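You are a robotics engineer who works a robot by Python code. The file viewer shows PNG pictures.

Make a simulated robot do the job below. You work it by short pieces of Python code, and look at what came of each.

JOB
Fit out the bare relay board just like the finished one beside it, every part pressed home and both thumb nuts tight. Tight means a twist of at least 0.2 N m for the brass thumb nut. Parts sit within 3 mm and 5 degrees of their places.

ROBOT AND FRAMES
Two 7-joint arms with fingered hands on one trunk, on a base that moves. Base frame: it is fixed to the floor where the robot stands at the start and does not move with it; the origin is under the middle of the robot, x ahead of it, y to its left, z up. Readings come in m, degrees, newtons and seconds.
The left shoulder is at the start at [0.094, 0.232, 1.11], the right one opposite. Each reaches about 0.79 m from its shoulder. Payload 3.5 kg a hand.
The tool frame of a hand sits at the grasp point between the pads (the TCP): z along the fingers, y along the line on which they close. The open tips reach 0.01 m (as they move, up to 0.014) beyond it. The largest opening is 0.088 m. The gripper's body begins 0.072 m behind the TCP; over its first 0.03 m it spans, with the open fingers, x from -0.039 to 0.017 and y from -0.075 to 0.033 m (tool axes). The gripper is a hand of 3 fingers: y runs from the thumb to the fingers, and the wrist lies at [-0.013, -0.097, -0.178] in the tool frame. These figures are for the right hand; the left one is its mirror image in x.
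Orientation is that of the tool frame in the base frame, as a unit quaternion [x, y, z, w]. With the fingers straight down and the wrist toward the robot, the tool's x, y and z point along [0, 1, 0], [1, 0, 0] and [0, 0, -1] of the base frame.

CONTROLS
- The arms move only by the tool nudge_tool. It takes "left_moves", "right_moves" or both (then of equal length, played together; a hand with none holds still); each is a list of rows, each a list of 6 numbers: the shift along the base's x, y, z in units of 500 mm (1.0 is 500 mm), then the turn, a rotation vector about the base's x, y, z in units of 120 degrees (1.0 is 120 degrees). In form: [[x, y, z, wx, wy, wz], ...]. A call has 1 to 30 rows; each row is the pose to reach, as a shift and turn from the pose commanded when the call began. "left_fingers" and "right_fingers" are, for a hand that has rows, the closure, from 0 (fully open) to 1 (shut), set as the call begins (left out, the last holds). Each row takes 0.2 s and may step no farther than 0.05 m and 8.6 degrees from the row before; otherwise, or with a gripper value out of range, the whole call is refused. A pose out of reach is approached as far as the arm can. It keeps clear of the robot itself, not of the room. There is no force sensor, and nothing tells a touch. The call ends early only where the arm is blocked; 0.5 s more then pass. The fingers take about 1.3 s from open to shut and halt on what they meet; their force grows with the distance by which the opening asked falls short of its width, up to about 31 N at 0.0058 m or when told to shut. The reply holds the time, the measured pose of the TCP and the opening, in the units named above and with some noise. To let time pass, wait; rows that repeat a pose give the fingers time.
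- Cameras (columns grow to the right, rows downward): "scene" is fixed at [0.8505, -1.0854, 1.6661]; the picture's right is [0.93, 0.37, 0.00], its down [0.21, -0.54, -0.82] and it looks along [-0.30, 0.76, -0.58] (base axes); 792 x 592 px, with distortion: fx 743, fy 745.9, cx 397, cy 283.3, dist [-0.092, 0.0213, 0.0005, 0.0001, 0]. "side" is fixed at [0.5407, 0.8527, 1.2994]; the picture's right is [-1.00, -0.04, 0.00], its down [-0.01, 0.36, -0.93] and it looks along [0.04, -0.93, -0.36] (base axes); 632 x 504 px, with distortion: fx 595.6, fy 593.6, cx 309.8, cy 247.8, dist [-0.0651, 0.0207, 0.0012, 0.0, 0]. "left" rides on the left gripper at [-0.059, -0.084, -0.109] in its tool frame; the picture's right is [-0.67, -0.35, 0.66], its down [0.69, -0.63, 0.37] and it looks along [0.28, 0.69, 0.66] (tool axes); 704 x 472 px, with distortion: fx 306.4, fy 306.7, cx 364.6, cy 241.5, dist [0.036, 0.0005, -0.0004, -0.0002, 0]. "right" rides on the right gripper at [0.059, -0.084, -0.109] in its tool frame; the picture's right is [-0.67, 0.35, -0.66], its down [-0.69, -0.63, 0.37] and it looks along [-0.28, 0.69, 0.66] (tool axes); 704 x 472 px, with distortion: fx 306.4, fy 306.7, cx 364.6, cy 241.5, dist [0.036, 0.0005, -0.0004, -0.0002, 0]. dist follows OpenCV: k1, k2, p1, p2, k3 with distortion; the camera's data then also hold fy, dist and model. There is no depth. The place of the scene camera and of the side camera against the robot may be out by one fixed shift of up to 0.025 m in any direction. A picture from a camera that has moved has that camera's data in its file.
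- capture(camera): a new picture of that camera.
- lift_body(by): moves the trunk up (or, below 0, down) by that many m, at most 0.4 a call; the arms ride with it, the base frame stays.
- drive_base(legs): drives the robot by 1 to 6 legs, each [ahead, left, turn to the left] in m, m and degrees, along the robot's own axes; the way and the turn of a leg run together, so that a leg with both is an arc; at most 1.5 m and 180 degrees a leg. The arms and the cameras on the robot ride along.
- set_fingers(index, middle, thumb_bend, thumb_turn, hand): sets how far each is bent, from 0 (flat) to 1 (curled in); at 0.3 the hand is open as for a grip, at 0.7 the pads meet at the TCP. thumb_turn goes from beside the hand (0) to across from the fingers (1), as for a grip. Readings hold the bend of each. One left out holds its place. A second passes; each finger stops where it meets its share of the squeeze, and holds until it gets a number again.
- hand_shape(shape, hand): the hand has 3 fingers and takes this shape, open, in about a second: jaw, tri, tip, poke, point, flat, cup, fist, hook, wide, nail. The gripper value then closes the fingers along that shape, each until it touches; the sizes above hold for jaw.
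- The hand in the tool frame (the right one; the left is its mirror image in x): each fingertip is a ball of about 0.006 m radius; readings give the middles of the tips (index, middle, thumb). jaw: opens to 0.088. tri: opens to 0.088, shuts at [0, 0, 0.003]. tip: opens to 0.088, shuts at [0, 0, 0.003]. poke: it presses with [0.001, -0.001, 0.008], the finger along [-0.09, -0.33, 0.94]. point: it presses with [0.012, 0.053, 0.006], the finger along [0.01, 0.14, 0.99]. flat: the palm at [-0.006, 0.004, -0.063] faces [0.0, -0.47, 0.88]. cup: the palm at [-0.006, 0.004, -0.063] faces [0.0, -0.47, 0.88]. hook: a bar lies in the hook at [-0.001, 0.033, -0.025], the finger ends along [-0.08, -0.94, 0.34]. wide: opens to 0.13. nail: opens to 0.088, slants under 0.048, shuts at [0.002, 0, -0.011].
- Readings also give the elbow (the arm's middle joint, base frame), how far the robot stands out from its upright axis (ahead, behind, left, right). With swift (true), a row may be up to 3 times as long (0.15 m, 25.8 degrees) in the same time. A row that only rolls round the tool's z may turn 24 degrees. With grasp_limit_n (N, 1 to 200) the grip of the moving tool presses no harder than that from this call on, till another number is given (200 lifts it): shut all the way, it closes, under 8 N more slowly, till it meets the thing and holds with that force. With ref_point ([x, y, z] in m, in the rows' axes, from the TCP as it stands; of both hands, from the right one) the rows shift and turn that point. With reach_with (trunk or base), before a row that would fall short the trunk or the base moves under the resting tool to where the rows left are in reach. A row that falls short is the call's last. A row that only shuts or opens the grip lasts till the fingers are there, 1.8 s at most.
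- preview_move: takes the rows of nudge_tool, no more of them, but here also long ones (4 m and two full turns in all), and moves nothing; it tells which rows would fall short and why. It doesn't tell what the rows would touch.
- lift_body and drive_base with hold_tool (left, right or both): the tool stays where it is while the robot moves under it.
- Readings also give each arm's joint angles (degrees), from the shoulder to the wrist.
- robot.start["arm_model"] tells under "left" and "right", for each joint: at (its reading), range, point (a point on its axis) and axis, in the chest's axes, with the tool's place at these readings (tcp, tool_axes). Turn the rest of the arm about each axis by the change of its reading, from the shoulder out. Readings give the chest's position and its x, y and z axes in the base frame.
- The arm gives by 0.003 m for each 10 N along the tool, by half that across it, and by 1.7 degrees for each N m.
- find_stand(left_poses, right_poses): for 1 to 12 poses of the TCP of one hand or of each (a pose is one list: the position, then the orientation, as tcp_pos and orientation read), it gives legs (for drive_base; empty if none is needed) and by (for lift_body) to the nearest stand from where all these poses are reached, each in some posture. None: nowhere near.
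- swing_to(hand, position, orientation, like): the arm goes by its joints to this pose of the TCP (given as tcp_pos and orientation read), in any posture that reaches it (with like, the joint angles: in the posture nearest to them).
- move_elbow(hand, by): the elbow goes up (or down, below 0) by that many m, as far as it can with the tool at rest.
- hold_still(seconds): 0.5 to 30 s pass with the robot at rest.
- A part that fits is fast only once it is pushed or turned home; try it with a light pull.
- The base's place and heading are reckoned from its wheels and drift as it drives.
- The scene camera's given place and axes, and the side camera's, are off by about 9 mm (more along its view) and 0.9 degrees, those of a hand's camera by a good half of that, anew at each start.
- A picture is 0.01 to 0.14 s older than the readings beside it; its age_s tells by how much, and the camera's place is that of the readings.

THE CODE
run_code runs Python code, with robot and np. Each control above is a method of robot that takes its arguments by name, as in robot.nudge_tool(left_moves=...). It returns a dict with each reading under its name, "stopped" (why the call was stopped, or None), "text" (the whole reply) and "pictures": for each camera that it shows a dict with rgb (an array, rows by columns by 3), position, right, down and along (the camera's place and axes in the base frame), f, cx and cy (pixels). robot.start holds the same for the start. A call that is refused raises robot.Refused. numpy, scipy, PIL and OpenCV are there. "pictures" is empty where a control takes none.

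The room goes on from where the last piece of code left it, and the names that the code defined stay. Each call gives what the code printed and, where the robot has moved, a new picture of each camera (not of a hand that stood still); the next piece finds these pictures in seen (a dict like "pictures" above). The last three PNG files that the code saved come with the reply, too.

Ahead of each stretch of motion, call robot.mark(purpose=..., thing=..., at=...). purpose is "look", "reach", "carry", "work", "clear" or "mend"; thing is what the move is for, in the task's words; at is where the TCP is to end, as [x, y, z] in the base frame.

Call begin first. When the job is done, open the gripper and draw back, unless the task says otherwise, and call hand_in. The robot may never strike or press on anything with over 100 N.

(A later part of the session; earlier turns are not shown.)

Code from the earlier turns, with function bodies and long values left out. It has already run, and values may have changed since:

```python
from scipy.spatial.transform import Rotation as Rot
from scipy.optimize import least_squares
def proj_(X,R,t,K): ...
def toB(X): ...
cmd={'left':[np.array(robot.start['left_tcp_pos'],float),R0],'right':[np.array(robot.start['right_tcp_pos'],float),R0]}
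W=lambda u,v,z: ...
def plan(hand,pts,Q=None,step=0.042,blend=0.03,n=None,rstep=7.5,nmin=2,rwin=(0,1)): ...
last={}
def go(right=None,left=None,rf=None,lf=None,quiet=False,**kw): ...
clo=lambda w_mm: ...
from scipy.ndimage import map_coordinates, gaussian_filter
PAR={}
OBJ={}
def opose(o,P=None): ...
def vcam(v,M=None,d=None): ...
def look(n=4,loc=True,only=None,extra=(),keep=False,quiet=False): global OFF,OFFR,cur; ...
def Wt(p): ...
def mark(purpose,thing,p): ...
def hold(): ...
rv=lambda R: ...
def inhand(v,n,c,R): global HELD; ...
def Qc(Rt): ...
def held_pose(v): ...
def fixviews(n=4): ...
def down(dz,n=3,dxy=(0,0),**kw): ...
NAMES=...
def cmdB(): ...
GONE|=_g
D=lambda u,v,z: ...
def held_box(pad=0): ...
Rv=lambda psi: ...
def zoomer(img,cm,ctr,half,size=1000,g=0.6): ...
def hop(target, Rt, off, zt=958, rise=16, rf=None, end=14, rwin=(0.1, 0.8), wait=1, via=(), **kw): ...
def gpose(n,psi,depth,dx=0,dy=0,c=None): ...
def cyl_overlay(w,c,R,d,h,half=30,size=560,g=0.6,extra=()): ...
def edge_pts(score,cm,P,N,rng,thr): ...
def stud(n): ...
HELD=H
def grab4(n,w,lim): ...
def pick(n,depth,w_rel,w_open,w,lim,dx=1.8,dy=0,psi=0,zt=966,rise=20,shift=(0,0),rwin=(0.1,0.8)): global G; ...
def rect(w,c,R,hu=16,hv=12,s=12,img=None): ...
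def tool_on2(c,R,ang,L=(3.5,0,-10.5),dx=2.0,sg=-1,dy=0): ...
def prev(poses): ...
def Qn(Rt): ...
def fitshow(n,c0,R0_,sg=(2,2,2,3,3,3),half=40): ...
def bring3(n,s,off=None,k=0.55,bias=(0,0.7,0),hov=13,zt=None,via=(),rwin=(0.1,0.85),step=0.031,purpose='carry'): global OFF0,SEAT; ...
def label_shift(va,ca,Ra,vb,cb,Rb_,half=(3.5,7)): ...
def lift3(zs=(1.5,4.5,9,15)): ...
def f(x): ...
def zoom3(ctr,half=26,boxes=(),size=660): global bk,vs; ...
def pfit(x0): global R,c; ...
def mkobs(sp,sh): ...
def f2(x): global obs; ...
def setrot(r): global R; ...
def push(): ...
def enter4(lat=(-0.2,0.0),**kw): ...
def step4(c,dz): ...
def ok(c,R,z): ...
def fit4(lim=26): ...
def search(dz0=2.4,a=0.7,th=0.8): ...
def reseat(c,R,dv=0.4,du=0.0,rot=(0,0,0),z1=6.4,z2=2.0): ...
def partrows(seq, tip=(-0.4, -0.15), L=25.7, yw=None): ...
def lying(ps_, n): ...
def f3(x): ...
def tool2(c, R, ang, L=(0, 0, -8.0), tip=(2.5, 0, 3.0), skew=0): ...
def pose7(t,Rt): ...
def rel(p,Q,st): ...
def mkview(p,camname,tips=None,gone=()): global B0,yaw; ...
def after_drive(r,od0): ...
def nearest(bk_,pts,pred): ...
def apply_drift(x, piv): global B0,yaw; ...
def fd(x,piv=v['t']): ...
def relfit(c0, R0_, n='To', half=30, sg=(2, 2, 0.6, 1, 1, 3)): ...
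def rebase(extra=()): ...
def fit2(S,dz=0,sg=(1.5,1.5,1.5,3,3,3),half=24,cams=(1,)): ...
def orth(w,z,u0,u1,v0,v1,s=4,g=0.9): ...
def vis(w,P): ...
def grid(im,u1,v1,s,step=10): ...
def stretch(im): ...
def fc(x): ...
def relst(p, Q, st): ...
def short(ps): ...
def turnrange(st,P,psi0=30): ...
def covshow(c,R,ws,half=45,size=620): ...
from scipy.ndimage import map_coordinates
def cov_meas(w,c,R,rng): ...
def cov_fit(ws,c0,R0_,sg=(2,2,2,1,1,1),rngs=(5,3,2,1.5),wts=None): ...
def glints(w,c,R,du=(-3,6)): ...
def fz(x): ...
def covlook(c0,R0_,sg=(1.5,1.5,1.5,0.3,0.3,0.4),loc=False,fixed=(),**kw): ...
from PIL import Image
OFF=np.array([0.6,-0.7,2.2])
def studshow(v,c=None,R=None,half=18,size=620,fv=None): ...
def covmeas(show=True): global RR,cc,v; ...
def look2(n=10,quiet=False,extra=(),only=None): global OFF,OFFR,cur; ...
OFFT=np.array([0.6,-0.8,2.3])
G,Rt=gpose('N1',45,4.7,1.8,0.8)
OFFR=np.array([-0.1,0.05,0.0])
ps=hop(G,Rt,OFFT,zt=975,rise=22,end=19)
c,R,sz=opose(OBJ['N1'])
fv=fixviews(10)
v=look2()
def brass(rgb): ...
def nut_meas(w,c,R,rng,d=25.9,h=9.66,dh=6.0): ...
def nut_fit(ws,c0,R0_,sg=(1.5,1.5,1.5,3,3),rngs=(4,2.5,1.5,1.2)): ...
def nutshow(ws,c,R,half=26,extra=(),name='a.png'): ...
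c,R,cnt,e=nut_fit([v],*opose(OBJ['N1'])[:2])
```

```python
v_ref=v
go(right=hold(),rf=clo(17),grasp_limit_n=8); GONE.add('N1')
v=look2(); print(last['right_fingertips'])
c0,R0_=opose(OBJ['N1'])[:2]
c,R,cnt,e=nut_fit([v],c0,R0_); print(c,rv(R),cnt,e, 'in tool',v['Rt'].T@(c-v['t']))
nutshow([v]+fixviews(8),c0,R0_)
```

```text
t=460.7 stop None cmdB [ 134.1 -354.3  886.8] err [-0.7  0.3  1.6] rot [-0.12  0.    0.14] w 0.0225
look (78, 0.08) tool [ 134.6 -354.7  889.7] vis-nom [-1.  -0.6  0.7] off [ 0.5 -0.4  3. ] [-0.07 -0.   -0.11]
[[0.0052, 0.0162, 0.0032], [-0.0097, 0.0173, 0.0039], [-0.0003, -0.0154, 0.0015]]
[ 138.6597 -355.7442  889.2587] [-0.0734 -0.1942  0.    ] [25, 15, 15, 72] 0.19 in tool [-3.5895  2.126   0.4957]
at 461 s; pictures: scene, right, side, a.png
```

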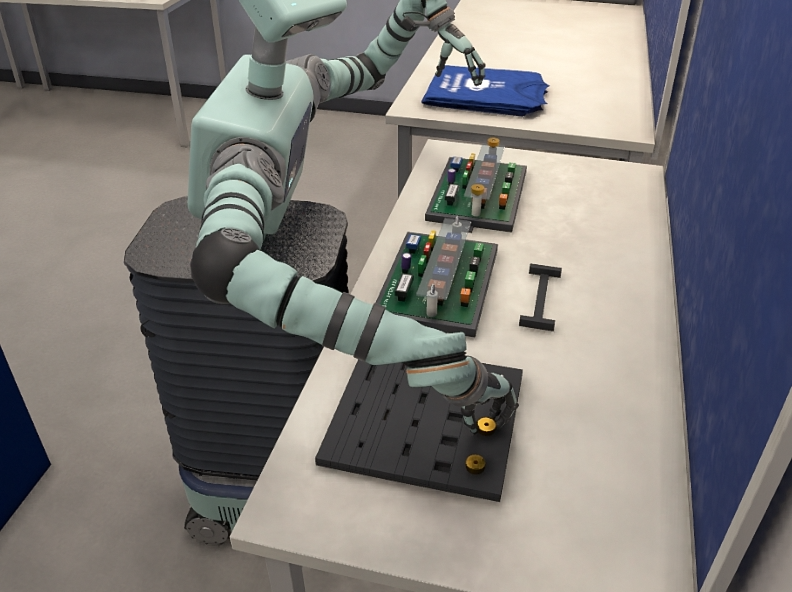

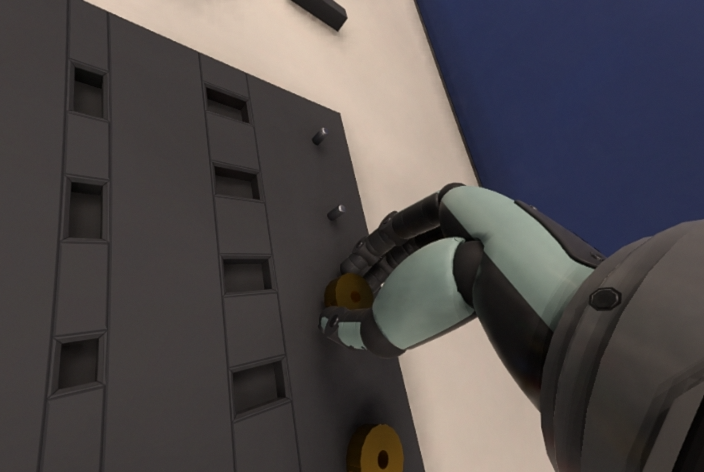

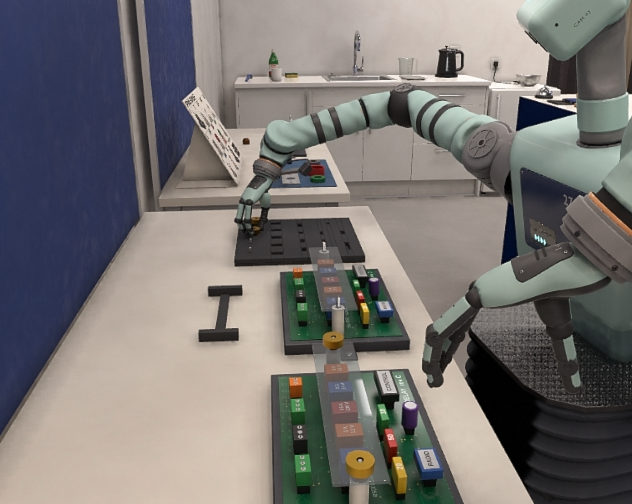

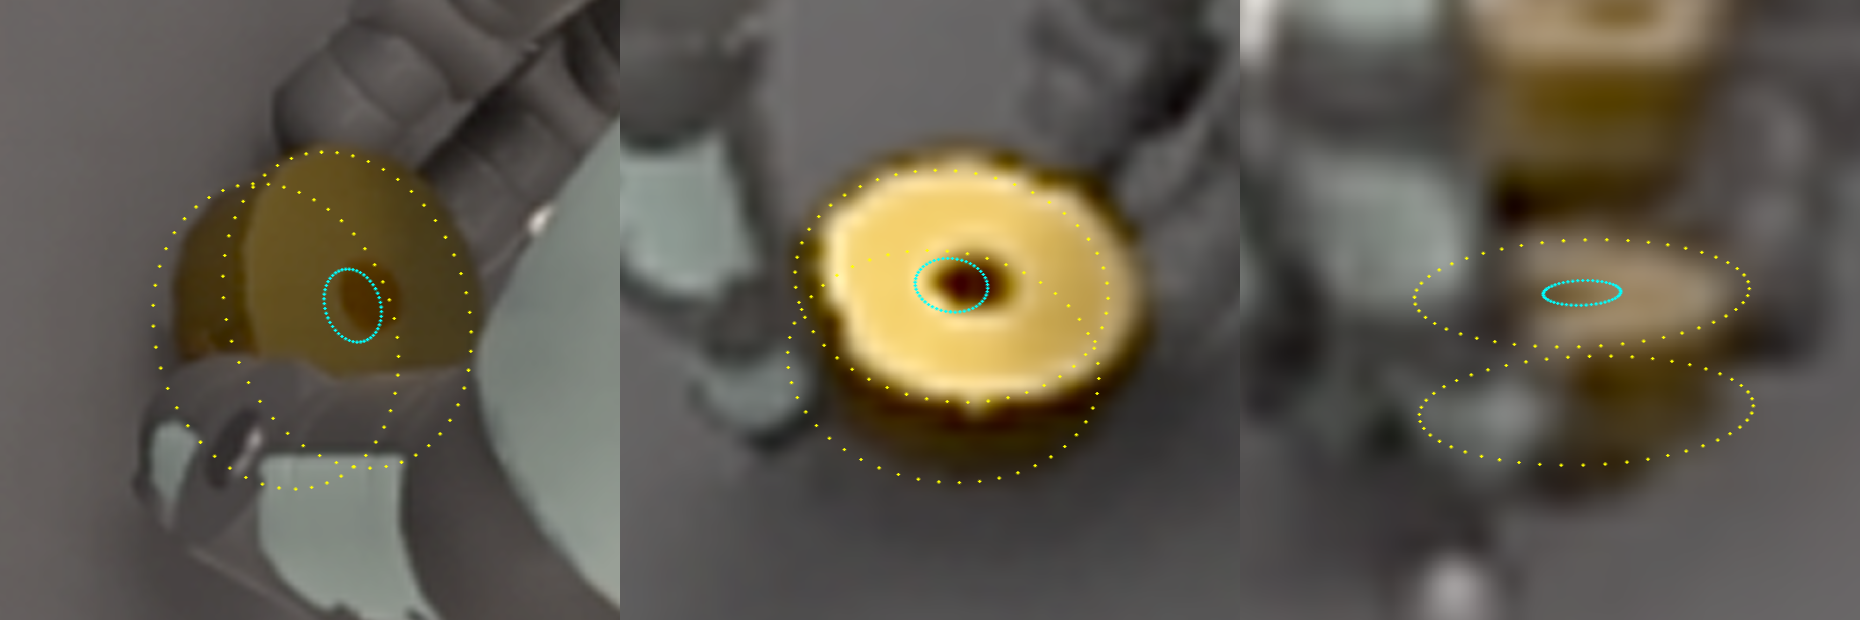

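```python
def brass(rgb):
    x=rgb.astype(np.float32); return gaussian_filter((x[...,0]+x[...,1]-2*x[...,2]),0.4)/200
def nut_meas(w,c,R,rng,d=25.9,h=9.66,dh=6.0):
    cm=vcam(w); out=[]
    if 'brass2' not in w: w['brass2']=brass(w['rgb']); w['lum2']=gaussian_filter(w['rgb'].astype(np.float32)@[.3,.6,.1],0.4)/100
    sc,lum=w['brass2'],w['lum2']
    a=np.linspace(0,2*np.pi,72,endpoint=False); N0=np.c_[np.cos(a),np.sin(a),0*a]; N=N0@R.T
    face=((cm[1]-(c+N*d/2))*N).sum(1)/np.linalg.norm(cm[1]-c)
    def add(L,score,thr,sel,r=rng):
        P=c+L@R.T; T=np.cross(R[:,2],N); uv=proj_(P,*cm); tt=proj_(P+T*0.2,*cm)-uv; tt/=np.linalg.norm(tt,axis=1)[:,None]; nn=np.c_[tt[:,1],-tt[:,0]]
        nn*=np.sign(((proj_(P+N*0.2,*cm)-uv)*nn).sum(1))[:,None]
        ts=np.arange(-r-1.5,r+1.51,0.1); X=uv[:,None]+nn[:,None]*ts[None,:,None]; pr=map_coordinates(score,[X[...,1],X[...,0]],order=3,mode='nearest')
        g=-(pr[:,14:]-pr[:,:-14]); t2=ts[7:-7]; g[:,np.abs(t2)>r]=-9; i=g.argmax(1); ok=(g.max(1)>thr)&(np.abs(t2[i])<r-0.05)&sel; pt=uv+nn*t2[i][:,None]
        if w['cam']=='right' and w.get('grip',False):
            Lt=(P-w['t'])@w['Rt']; ok&=~((Lt[:,1]<-5.5+0.25*Lt[:,0]*0)&(L[:,0]**2+L[:,1]**2>50))
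        out.append((L[ok],pt[ok],nn[ok],cm))
    if w['cam']=='right':
        add(N0*d/2,sc,0.05,face<-0.05); add(N0*d/2-[0,0,h],sc,0.04,face>0.05)
        add(N0*d/2,lum,-9,face>0.15) if False else add(N0*d/2,lum,0.03,face>0.15)
        add(N0*dh/2,-lum,0.03,np.ones(72,bool),r=min(rng,2.5))
    else:
        add(N0*d/2,lum,0.15,np.ones(72,bool)); add(N0*dh/2,-lum,0.1,np.ones(72,bool),r=min(rng,1.2))
    return out
c0,R0_=opose(OBJ['N1'])[:2]
for w,g_ in((v_ref,False),(v,True)):
    w['grip']=g_
    c,R,cnt,e=nut_fit([w],c0,R0_); print(c,rv(R),cnt,e,'in tool',w['Rt'].T@(c-w['t']))
    c,R,cnt,e=nut_fit([w],c0,R0_,sg=(2,2,0.1,0.3,0.3)); print(c,rv(R),cnt,e,'in tool',w['Rt'].T@(c-w['t']))
fv=fixviews(10)
c2,R2,cnt,e=nut_fit([v,fv[0]],c,R); print(c2,rv(R2),cnt,e)
nutshow([v]+fv,c,R)
```

```text
[ 135.1681 -356.6326  891.0278] [ 0.8502 -0.1923  0.    ] [31, 27, 23, 72] 0.29 in tool [-1.9238 -0.7983 -1.2773]
[ 135.079  -356.6155  891.1664] [ 0.0507 -0.028   0.    ] [30, 25, 23, 72] 0.3 in tool [-1.8491 -0.8495 -1.4161]
[ 138.4964 -355.7503  889.3765] [ 0.4893 -0.4778  0.    ] [26, 12, 9, 72] 0.19 in tool [-3.4783  2.0062  0.3779]
[ 136.9712 -356.1255  891.152 ] [-0.0215  0.001   0.    ] [25, 10, 8, 72] 0.21 in tool [-2.6666  0.6603 -1.3965]
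[ 136.9086 -356.1118  891.2249] [-0.206   0.1365  0.    ] [25, 10, 8, 72, 72, 72] 0.08
at 461 s; pictures: a.png
```

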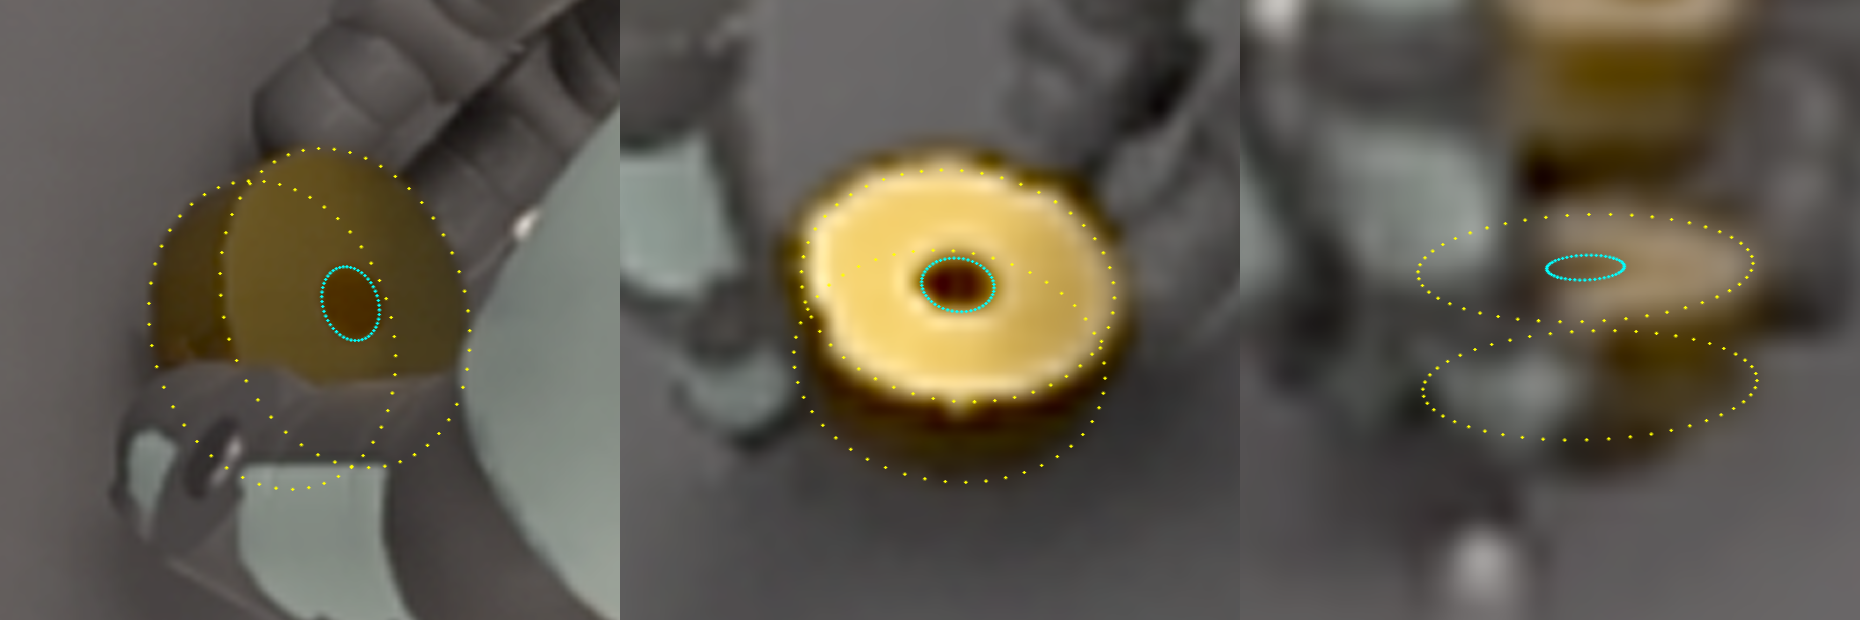

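```python
inhand(v,'N1',c2,np.eye(3)); print(HELD['c'])
SP=stud('studp')
mark('carry','brass thumb nut',SP+[0,0,14])
p,Q=cmd['right']; go(right=[(p+D(0,0,z),Q) for z in(2,7,14,21,25)])
def nutmeas(sg=(1.,1.,0.15,2.5,2.5),fixed=(),S=None,loc=True,show=True,half=26,extra=(),upd=True):
    global v,fv,nc,nR
    v=look2(quiet=True,extra=[held_box()]) if loc else look(10,loc=False,quiet=True); v['grip']=True; fv=fixviews(10)
    c0,R0_=held_pose(v); nc,nR,cnt,e=nut_fit([v]+[fv[i] for i in fixed],c0,R0_,sg=sg,rngs=(3,2,1.5,1.2))
    if upd: inhand(v,HELD['n'],nc,nR)
    b_=nc-nR[:,2]*15
    print('tool',v['t'].round(1),'off',OFF.round(1),OFFR.round(2),'| nut',nc.round(1),'axis tilt',np.degrees(nR[:2,2]).round(1),cnt,e,'in hand',(v['Rt'].T@(nc-v['t'])).round(2),'' if S is None else '| bottom-stud %s'%(b_-S).round(2),last['right_grip_width'])
    if show: nutshow([v]+fv,nc,nR,half=half,extra=extra)
nutmeas()
```

```text
[-2.6127  0.6257 -1.4695]
t=462.1 stop None cmdB [ 134.1 -354.3  911.8] err [0.4 0.5 2.1] rot [-0.07  0.11  0.14] w 0.0216
tool [ 135.2 -354.7  914.3] off [ 1.  -0.3  2.5] [-0.06 -0.06 -0.07] | nut [ 137.4 -356.4  915.8] axis tilt [-1.6 -0.1] [17, 10, 8, 72] 0.32 in hand [-2.76  0.35 -1.46]  0.0216
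at 462 s; pictures: scene, right, side, a.png
```

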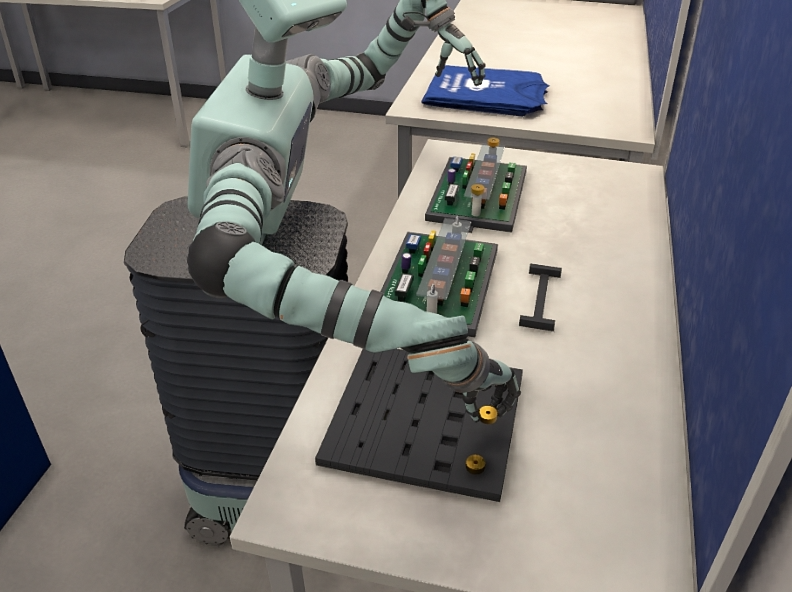

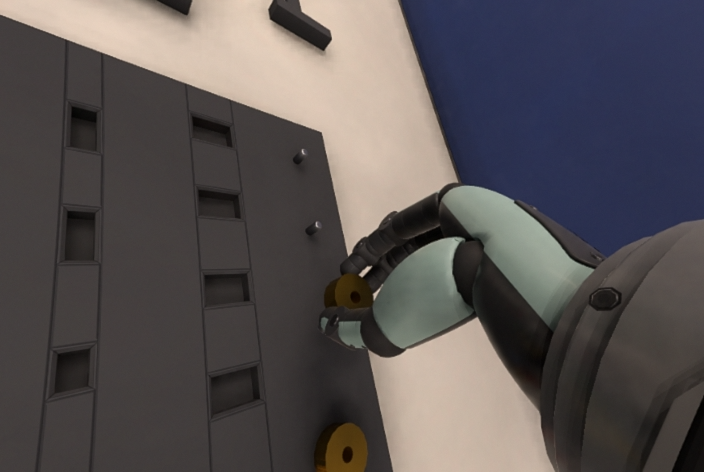

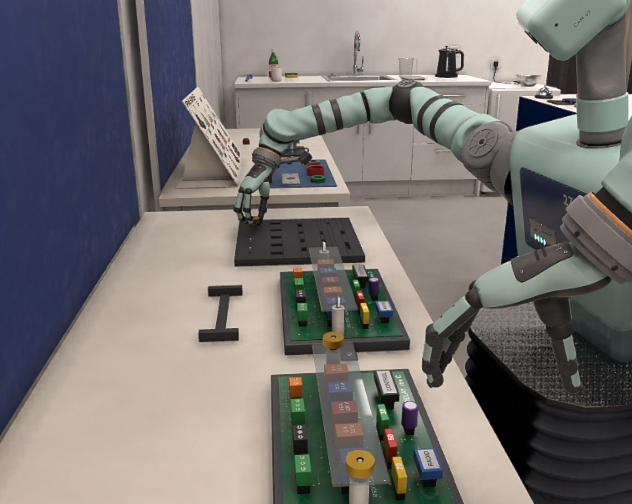

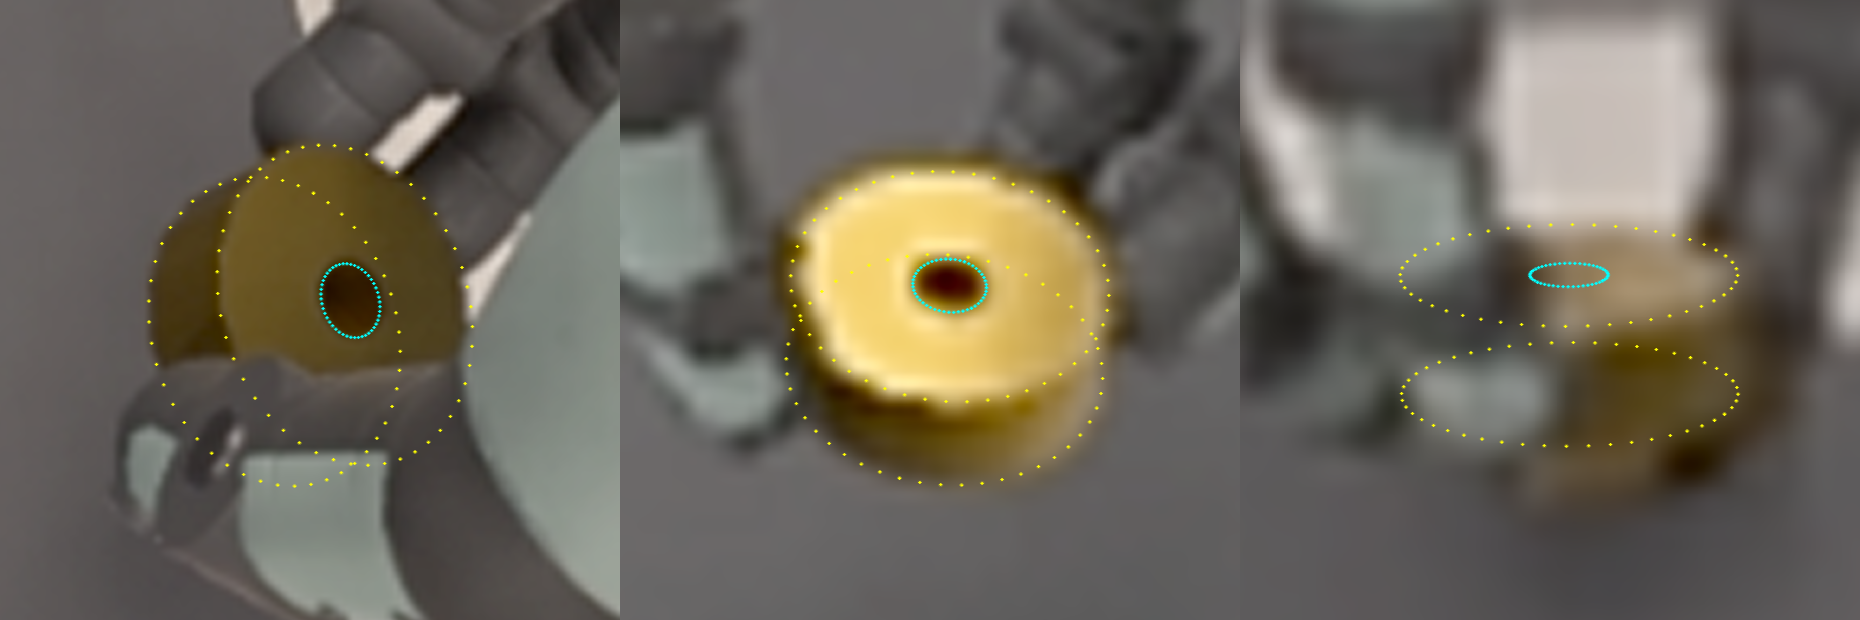

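```python
SM=stud('studm')+[-0.35,0,0]
def nutpose(S,ztop,psi,cn=None):
    cn=HELD['c'] if cn is None else cn; Rt=Rv(psi); return np.array([S[0],S[1],ztop])-Rt@cn,Rt
def P_(S,ztop,psi,off=None,cn=None):
    t,Rt=nutpose(S,ztop,psi,cn); return (W(*(t-(OFFT if off is None else off))),Qn(Rt))
import re
for hi in (120,135,150,165,180):
  seq=[(W(110,-300,975),Qn(Rv(60)))]+[P_(SM,975,hi),P_(SM,955,hi)]+[P_(SM,950,x) for x in np.linspace(hi,-75,12)[1:]]
  print(hi,np.linspace(hi,-75,12)[1:].round(),prev(seq)[:700].replace('\n',' | '),'\n')
```

```text
120 [102.  85.  67.  49.  31.  14.  -4. -22. -40. -57. -75.] right hand would fall short: row 14 (row 14: joint 2, 7 at its end (1 is at the shoulder); short by 0.002 m and 18.0 degrees; another posture of the arm reaches the last pose; with reach_with the robot looks for a place from which the rows are in reach) | right fingertips at the last pose, as now bent (base frame): [[0.576, -0.156, 0.945], [0.563, -0.162, 0.945], [0.56, -0.128, 0.946]] 

135 [116.  97.  78.  59.  40.  20.   1. -18. -37. -56. -75.] right hand would fall short: row 2, 3, 14 (row 2: joint 5 at its end (1 is at the shoulder); short by 0.063 m and 23.0 degrees; another posture of the arm reaches the last pose; with reach_with the robot looks for a place from which the rows are in reach) | right fingertips at the last pose, as now bent (base frame): [[0.576, -0.156, 0.945], [0.563, -0.162, 0.945], [0.56, -0.128, 0.946]] 

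150 [130. 109.  89.  68.  48.  27.   7. -14. -34. -55. -75.] right hand would fall short: row 2, 3, 4, 14 (row 2: joint 5 at its end (1 is at the shoulder); short by 0.096 m and 42.0 degrees; another posture of the arm reaches the last pose; with reach_with the robot looks for a place from which the rows are in reach) | right fingertips at the last pose, as now bent (base frame): [[0.576, -0.156, 0.945], [0.563, -0.162, 0.945], [0.56, -0.128, 0.946]] 

165 [143. 121. 100.  78.  56.  34.  12. -10. -31. -53. -75.] right hand would fall short: row 2, 3, 4, 5, 10, 11, 12, 13, 14 (row 2: joint 5 at its end (1 is at the shoulder); short by 0.119 m and 60.0 degrees; another posture of the arm reaches the last pose; with reach_with the robot looks for a place from which the rows are in reach) | right fingertips at the last pose, as now bent (base frame): [[0.576, -0.156, 0.945], [0.563, -0.162, 0.945], [0.56, -0.128, 0.946]] 

180 [157. 134. 110.  87.  64.  41.  18.  -5. -29. -52. -75.] right hand would fall short: row 2, 3, 4, 5, 11, 12, 13, 14 (row 2: joint 5 at its end (1 is at the shoulder); short by 0.135 m and 77.0 degrees; another posture of the arm reaches the last pose; with reach_with the robot looks for a place from which the rows are in reach) | right fingertips at the last pose, as now bent (base frame): [[0.576, -0.156, 0.945], [0.563, -0.162, 0.945], [0.56, -0.128, 0.946]]
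at 462 s; pictures: scene, side
```

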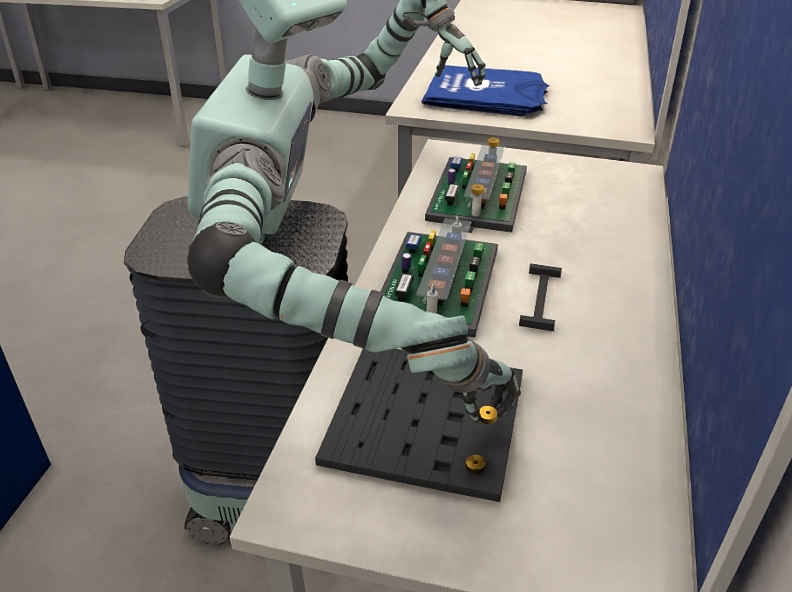

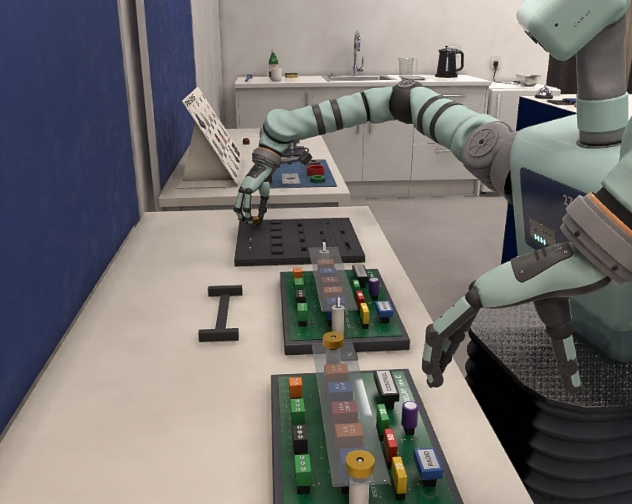

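```python
mark('carry','brass thumb nut',nutpose(SM,955,118)[0])
pe,Qe=P_(SM,964,118); c_=cmdB(); e_=toB(pe)[0]*1000
ps=plan('right',[W(c_[0]-5,c_[1]+8,965),W(e_[0]+25,e_[1]-45,980),pe],Qe,step=0.028,blend=0.04,rstep=6,rwin=(0.1,0.95))
tx=prev(ps); print(len(ps),tx[:200]); assert tx.startswith('every')
go(right=ps); print(last['right_joint angles'])
nutmeas(S=SM,extra=[(SM,np.eye(3),5.9,13,(255,0,255)),(np.r_[SM[:2],924.8],np.eye(3),18,0,(0,255,0))],half=44)
```

```text
20 every row is in reach
right fingertips at the last pose, as now bent (base frame): [[0.548, -0.136, 0.959], [0.56, -0.126, 0.959], [0.57, -0.159, 0.96]]
t=467.0 stop None cmdB [   2.8 -117.3  960.2] err [ 1.7 -0.7  2. ] rot [0.43 0.2  0.16] w 0.0205
[61.1, 90.8, -40.6, 112.7, 162.0, -96.6, -43.2]
tool [   4.  -118.2  962.7] off [ 1.3 -0.8  2.4] [0.4  0.29 0.06] | nut [   6.6 -116.5  964.1] axis tilt [2.5 1.6] [25, 10, 9, 72] 0.2 in hand [-3.06  0.31 -1.47] | bottom-stud [ 0.31 -0.34  7.2 ] 0.0205
at 467 s; pictures: scene, right, side, a.png
```

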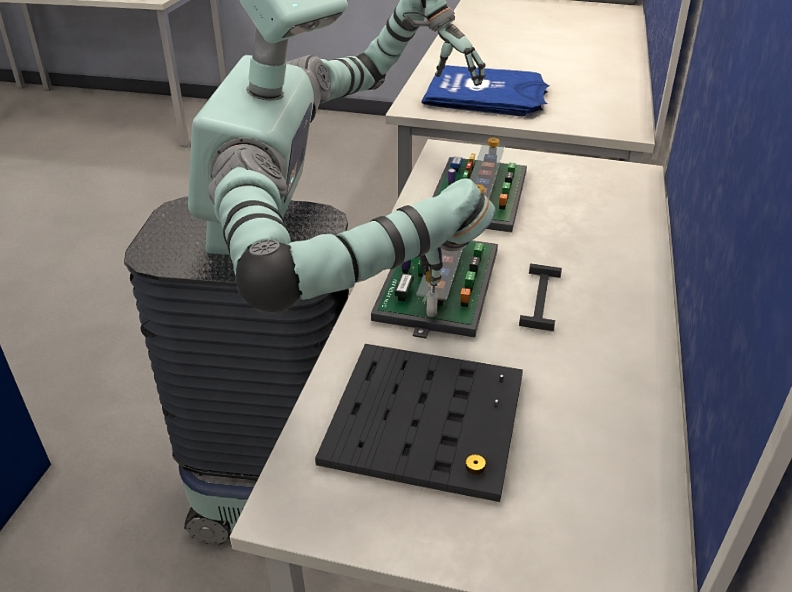

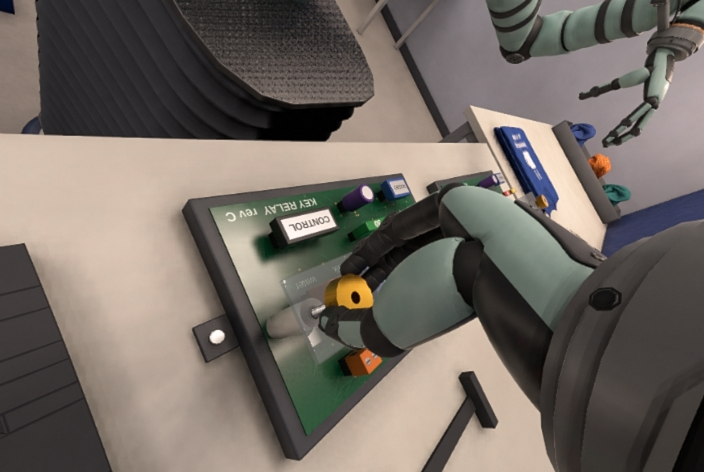

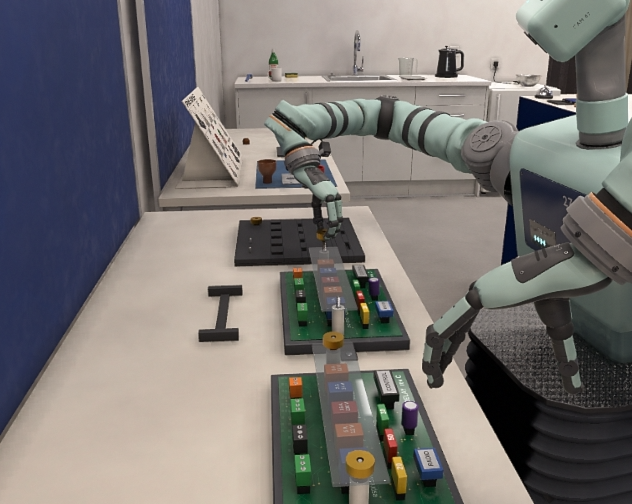

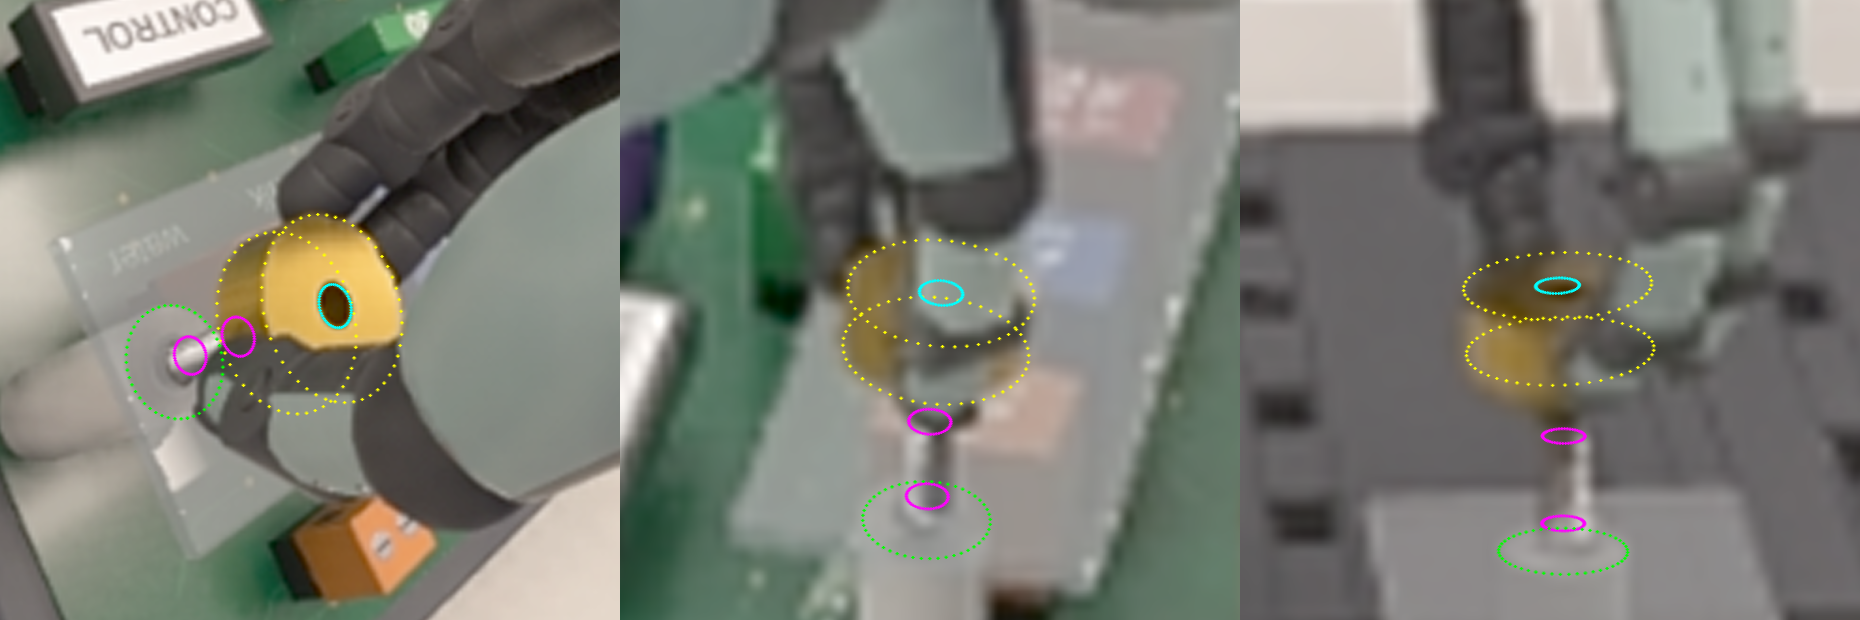

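```python
print(last['right_fingertips'],last['right_bend'])
v=look2(16,extra=[held_box()]); v['grip']=True; fv=fixviews(24)
for sg in ((1,1,0.15,2.5,2.5),(1,1,0.6,5,5),(1,1,1.5,5,5)):
    c,R,cnt,e=nut_fit([v],nc,nR,sg=sg,rngs=(2,1.5,1.2)); print(c.round(2),np.degrees(R[:2,2]).round(1),cnt,e,(v['Rt'].T@(c-v['t'])).round(2))
ex=[(SM,np.eye(3),5.9,13,(255,0,255)),(np.r_[SM[:2],924.8],np.eye(3),18,0,(0,255,0)),(nc-nR[:,2]*15,nR,12,0,(255,128,0))]
ims=[]
for w,ctr in ((v,SM+[0,0,2]),(fv[0],SM+[0,0,8]),(fv[1],SM+[0,0,8])):
    ims.append(zoomer(w['rgb'],vcam(w),ctr,26,size=620,g=0.75)[0])
Image.fromarray(np.hstack(ims)).save('b.png')
Image.fromarray(np.hstack([cyl_overlay(w,ctr,np.eye(3),0.01,0,half=26,size=620,g=0.75,extra=ex+[(nc,nR,25.9,9.66,(255,255,0))]) for w,ctr in ((v,SM+[0,0,2]),(fv[0],SM+[0,0,8]),(fv[1],SM+[0,0,8]))])).save('a.png')
```

```text
[[0.0043, 0.0145, 0.0026], [-0.0089, 0.0171, 0.0044], [0.001, -0.0161, 0.0025]] [0.62, 0.6, 0.6, 1.0]
look (170, 0.15) tool [   4.  -118.2  962.7] vis-nom [-0.8  0.1 -0. ] off [ 1.3 -0.8  2.4] [0.4  0.29 0.06]
[   6.61 -116.47  964.13] [2.5 1.7] [25, 11, 9, 72] 0.2 [-3.06  0.3  -1.48]
[   6.61 -116.54  964.22] [2.6 1.8] [25, 11, 9, 72] 0.2 [-3.02  0.24 -1.56]
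[   6.6  -116.64  964.33] [2.6 1.8] [25, 11, 9, 72] 0.2 [-2.97  0.16 -1.67]
at 467 s; pictures: b.png, a.png
```

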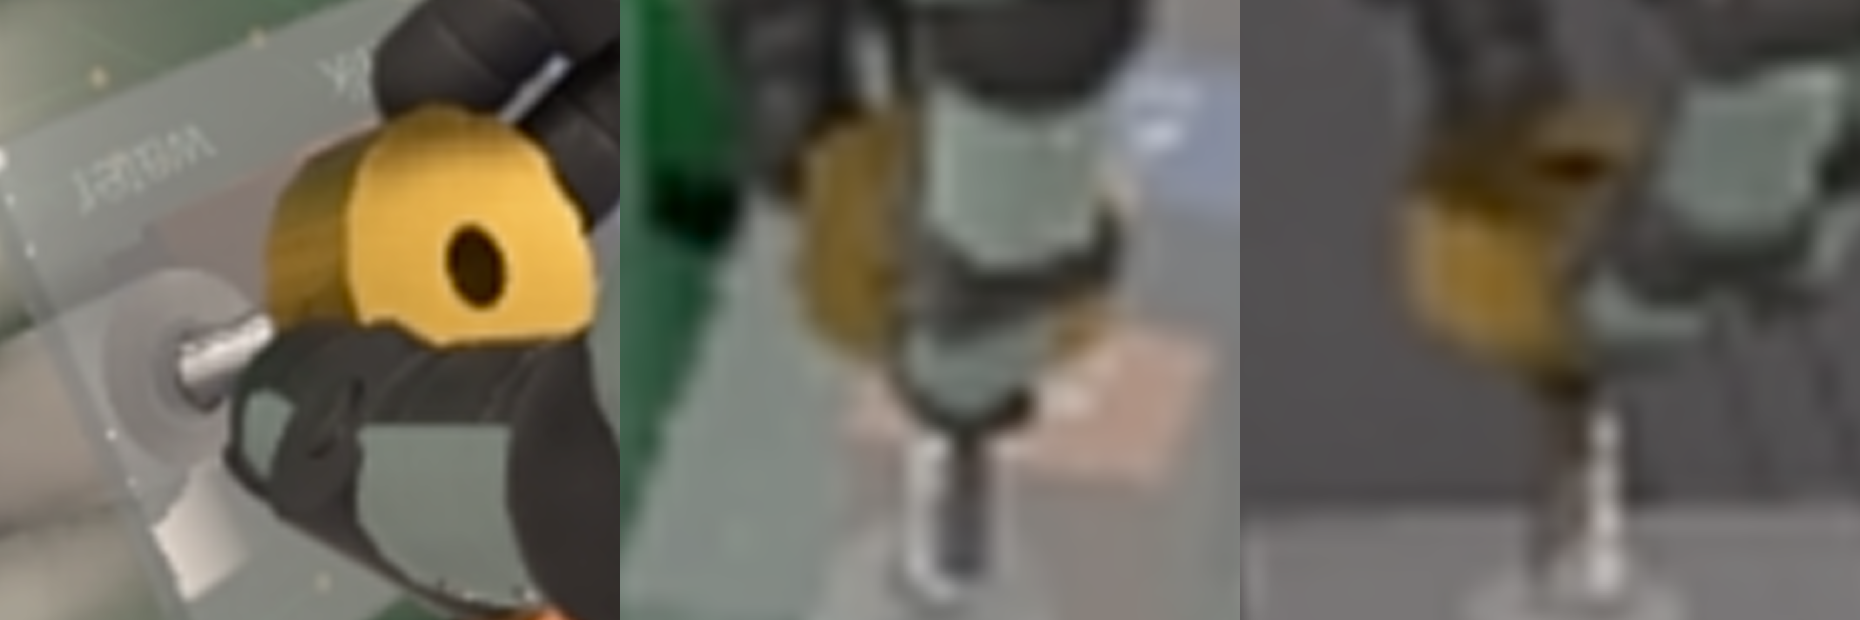

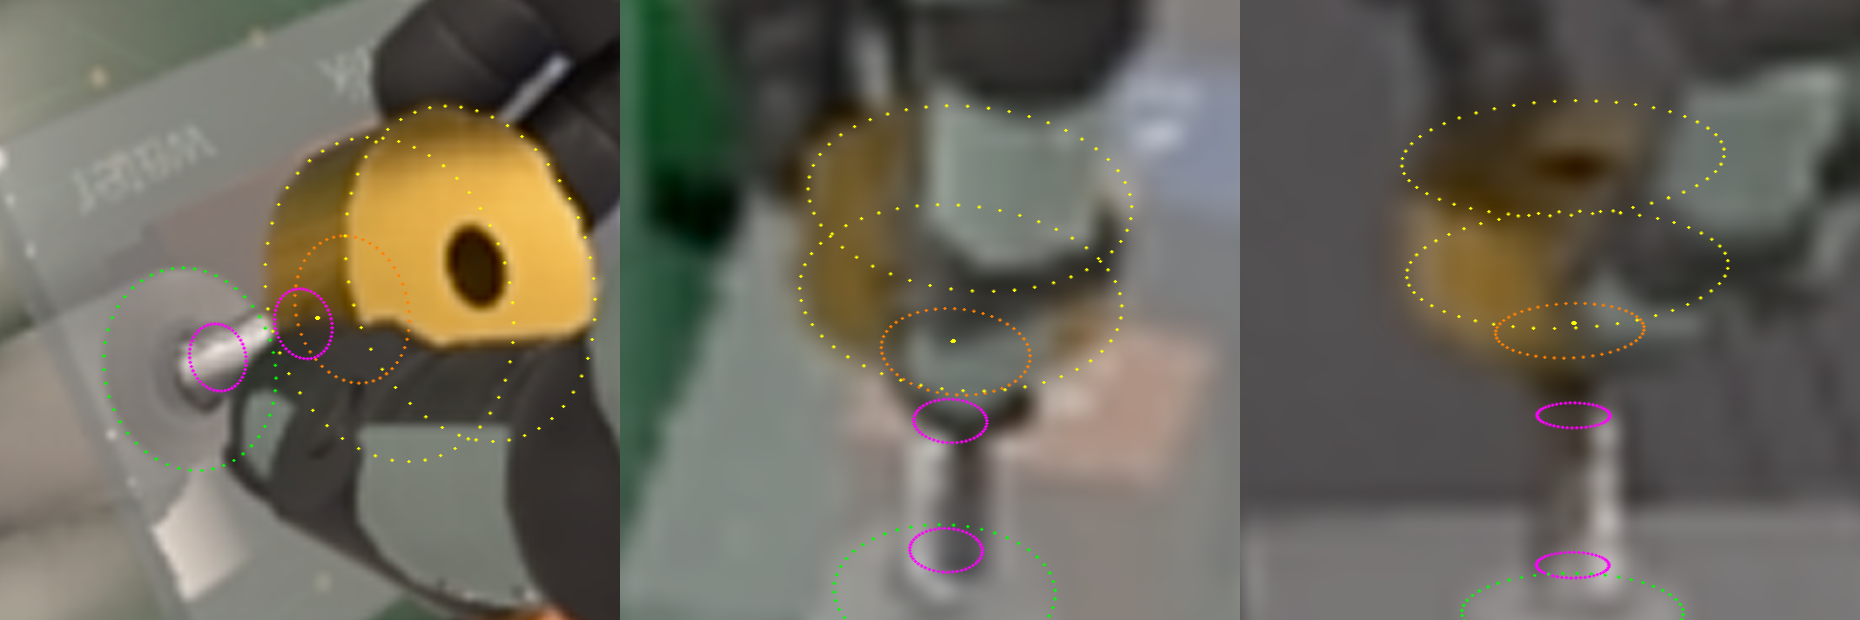

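```python
def nut_tool(S,ztop,psi,k=1.0):
    # tool pose with heading psi that holds the nut upright, top centre over S
    ax=HELD['R'][:,2]*np.sign(-HELD['R'][2,2]); Rt=Rv(psi); a_=Rt@ax; w_=np.cross(a_,[0,0,1]); Rt=Rot.from_rotvec(w_*k).as_matrix()@Rt
    return np.array([S[0],S[1],ztop])-Rt@HELD['c'],Rt
t_,Rt_=nut_tool(SM,958.0,115,0.85); print(t_,rv(Rt_@Rv(115).T))
ps=plan('right',[Wt(t_)],Qc(Rt_),n=4); tx=prev(ps); print(tx[:100]); assert tx.startswith('every')
go(right=ps); print(last['right_joint angles'],last['right_fingertips'])
EX=lambda S:[(S,np.eye(3),5.9,13,(255,0,255)),(np.r_[S[:2],924.8],np.eye(3),18,0,(0,255,0))]
nutmeas(S=SM,extra=EX(SM),half=32)
```

```text
[   3.0504 -118.0725  956.3969] [ 1.5993 -1.9746 -0.    ]
every row is in reach
right fingertips at the last pose, as now bent (base frame): [[0.548, -0.136, 
t=468.3 stop None cmdB [   1.8 -117.3  954. ] err [ 1.  -0.8  2.4] rot [-0.17  0.23  0.34] w 0.0205
[57.6, 93.3, -38.8, 115.4, 158.6, -89.9, -45.9] [[0.0043, 0.0145, 0.0026], [-0.0089, 0.0171, 0.0044], [0.001, -0.0161, 0.0025]]
tool [   3.  -118.   956.9] off [ 1.2 -0.7  2.9] [-0.01  0.14  0.27] | nut [   5.6 -116.4  958.5] axis tilt [0.1 0.7] [25, 10, 9, 72] 0.2 in hand [-3.09  0.29 -1.47] | bottom-stud [-0.08 -0.06  1.59] 0.0205
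at 468 s; pictures: scene, right, side, a.png
```

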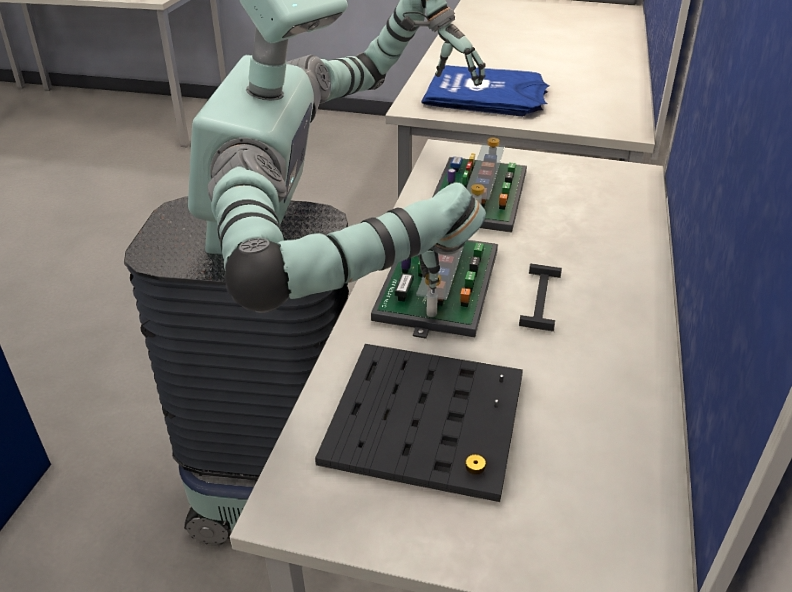

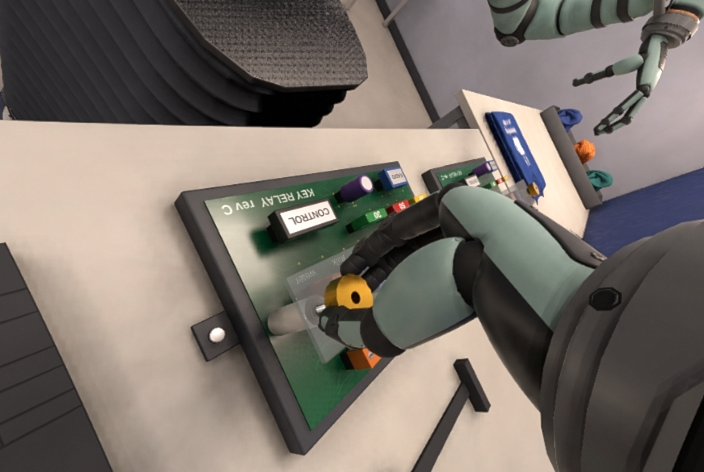

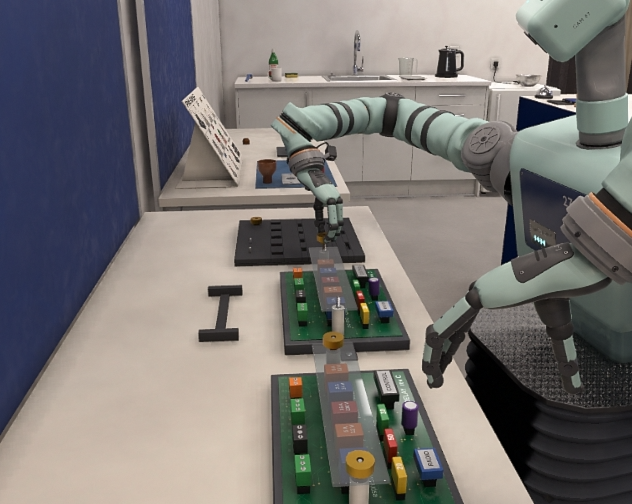

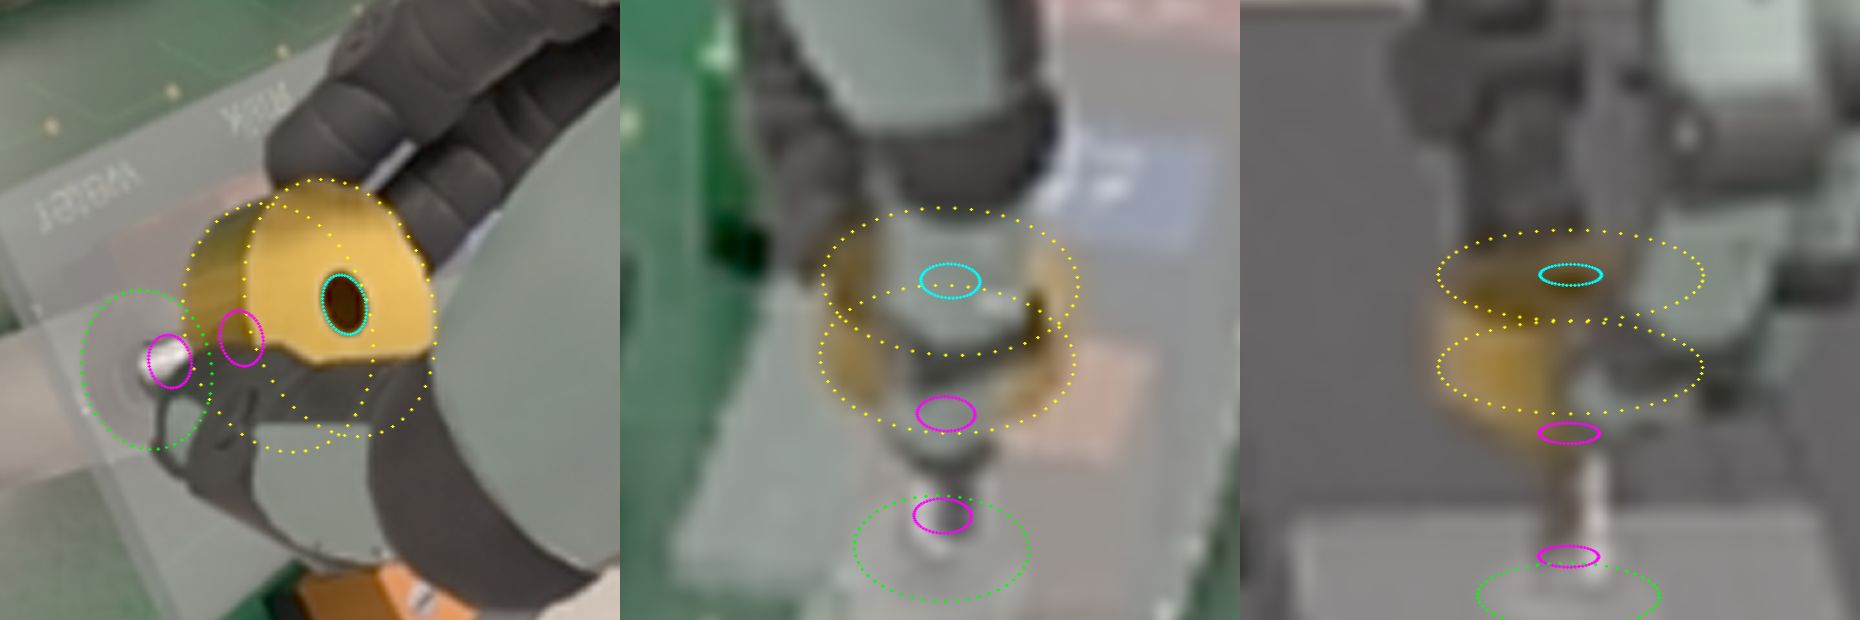

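```python
down(4.0,n=3)
nutmeas(S=SM,extra=EX(SM),half=32,sg=(0.3,0.3,1.5,2.5,2.5),upd=False); print(last['right_fingertips'])
```

```text
t=469.4 stop None cmdB [   1.8 -117.3  950. ] err [0.  0.  0.4] rot [-0.06  0.25  0.34] w 0.0205
tool [   2.5 -118.1  952.3] off [ 0.7 -0.8  2.4] [-0.    0.13  0.27] | nut [   5.3 -117.3  954.2] axis tilt [-0.5 -2.3] [24, 6, 9, 72] 0.21 in hand [-2.98 -0.45 -1.71] | bottom-stud [-0.21 -0.11 -2.75] 0.0205
[[0.0043, 0.0145, 0.0026], [-0.0087, 0.0159, 0.0029], [0.0005, -0.016, 0.0018]]
at 469 s; pictures: scene, right, side, a.png
```

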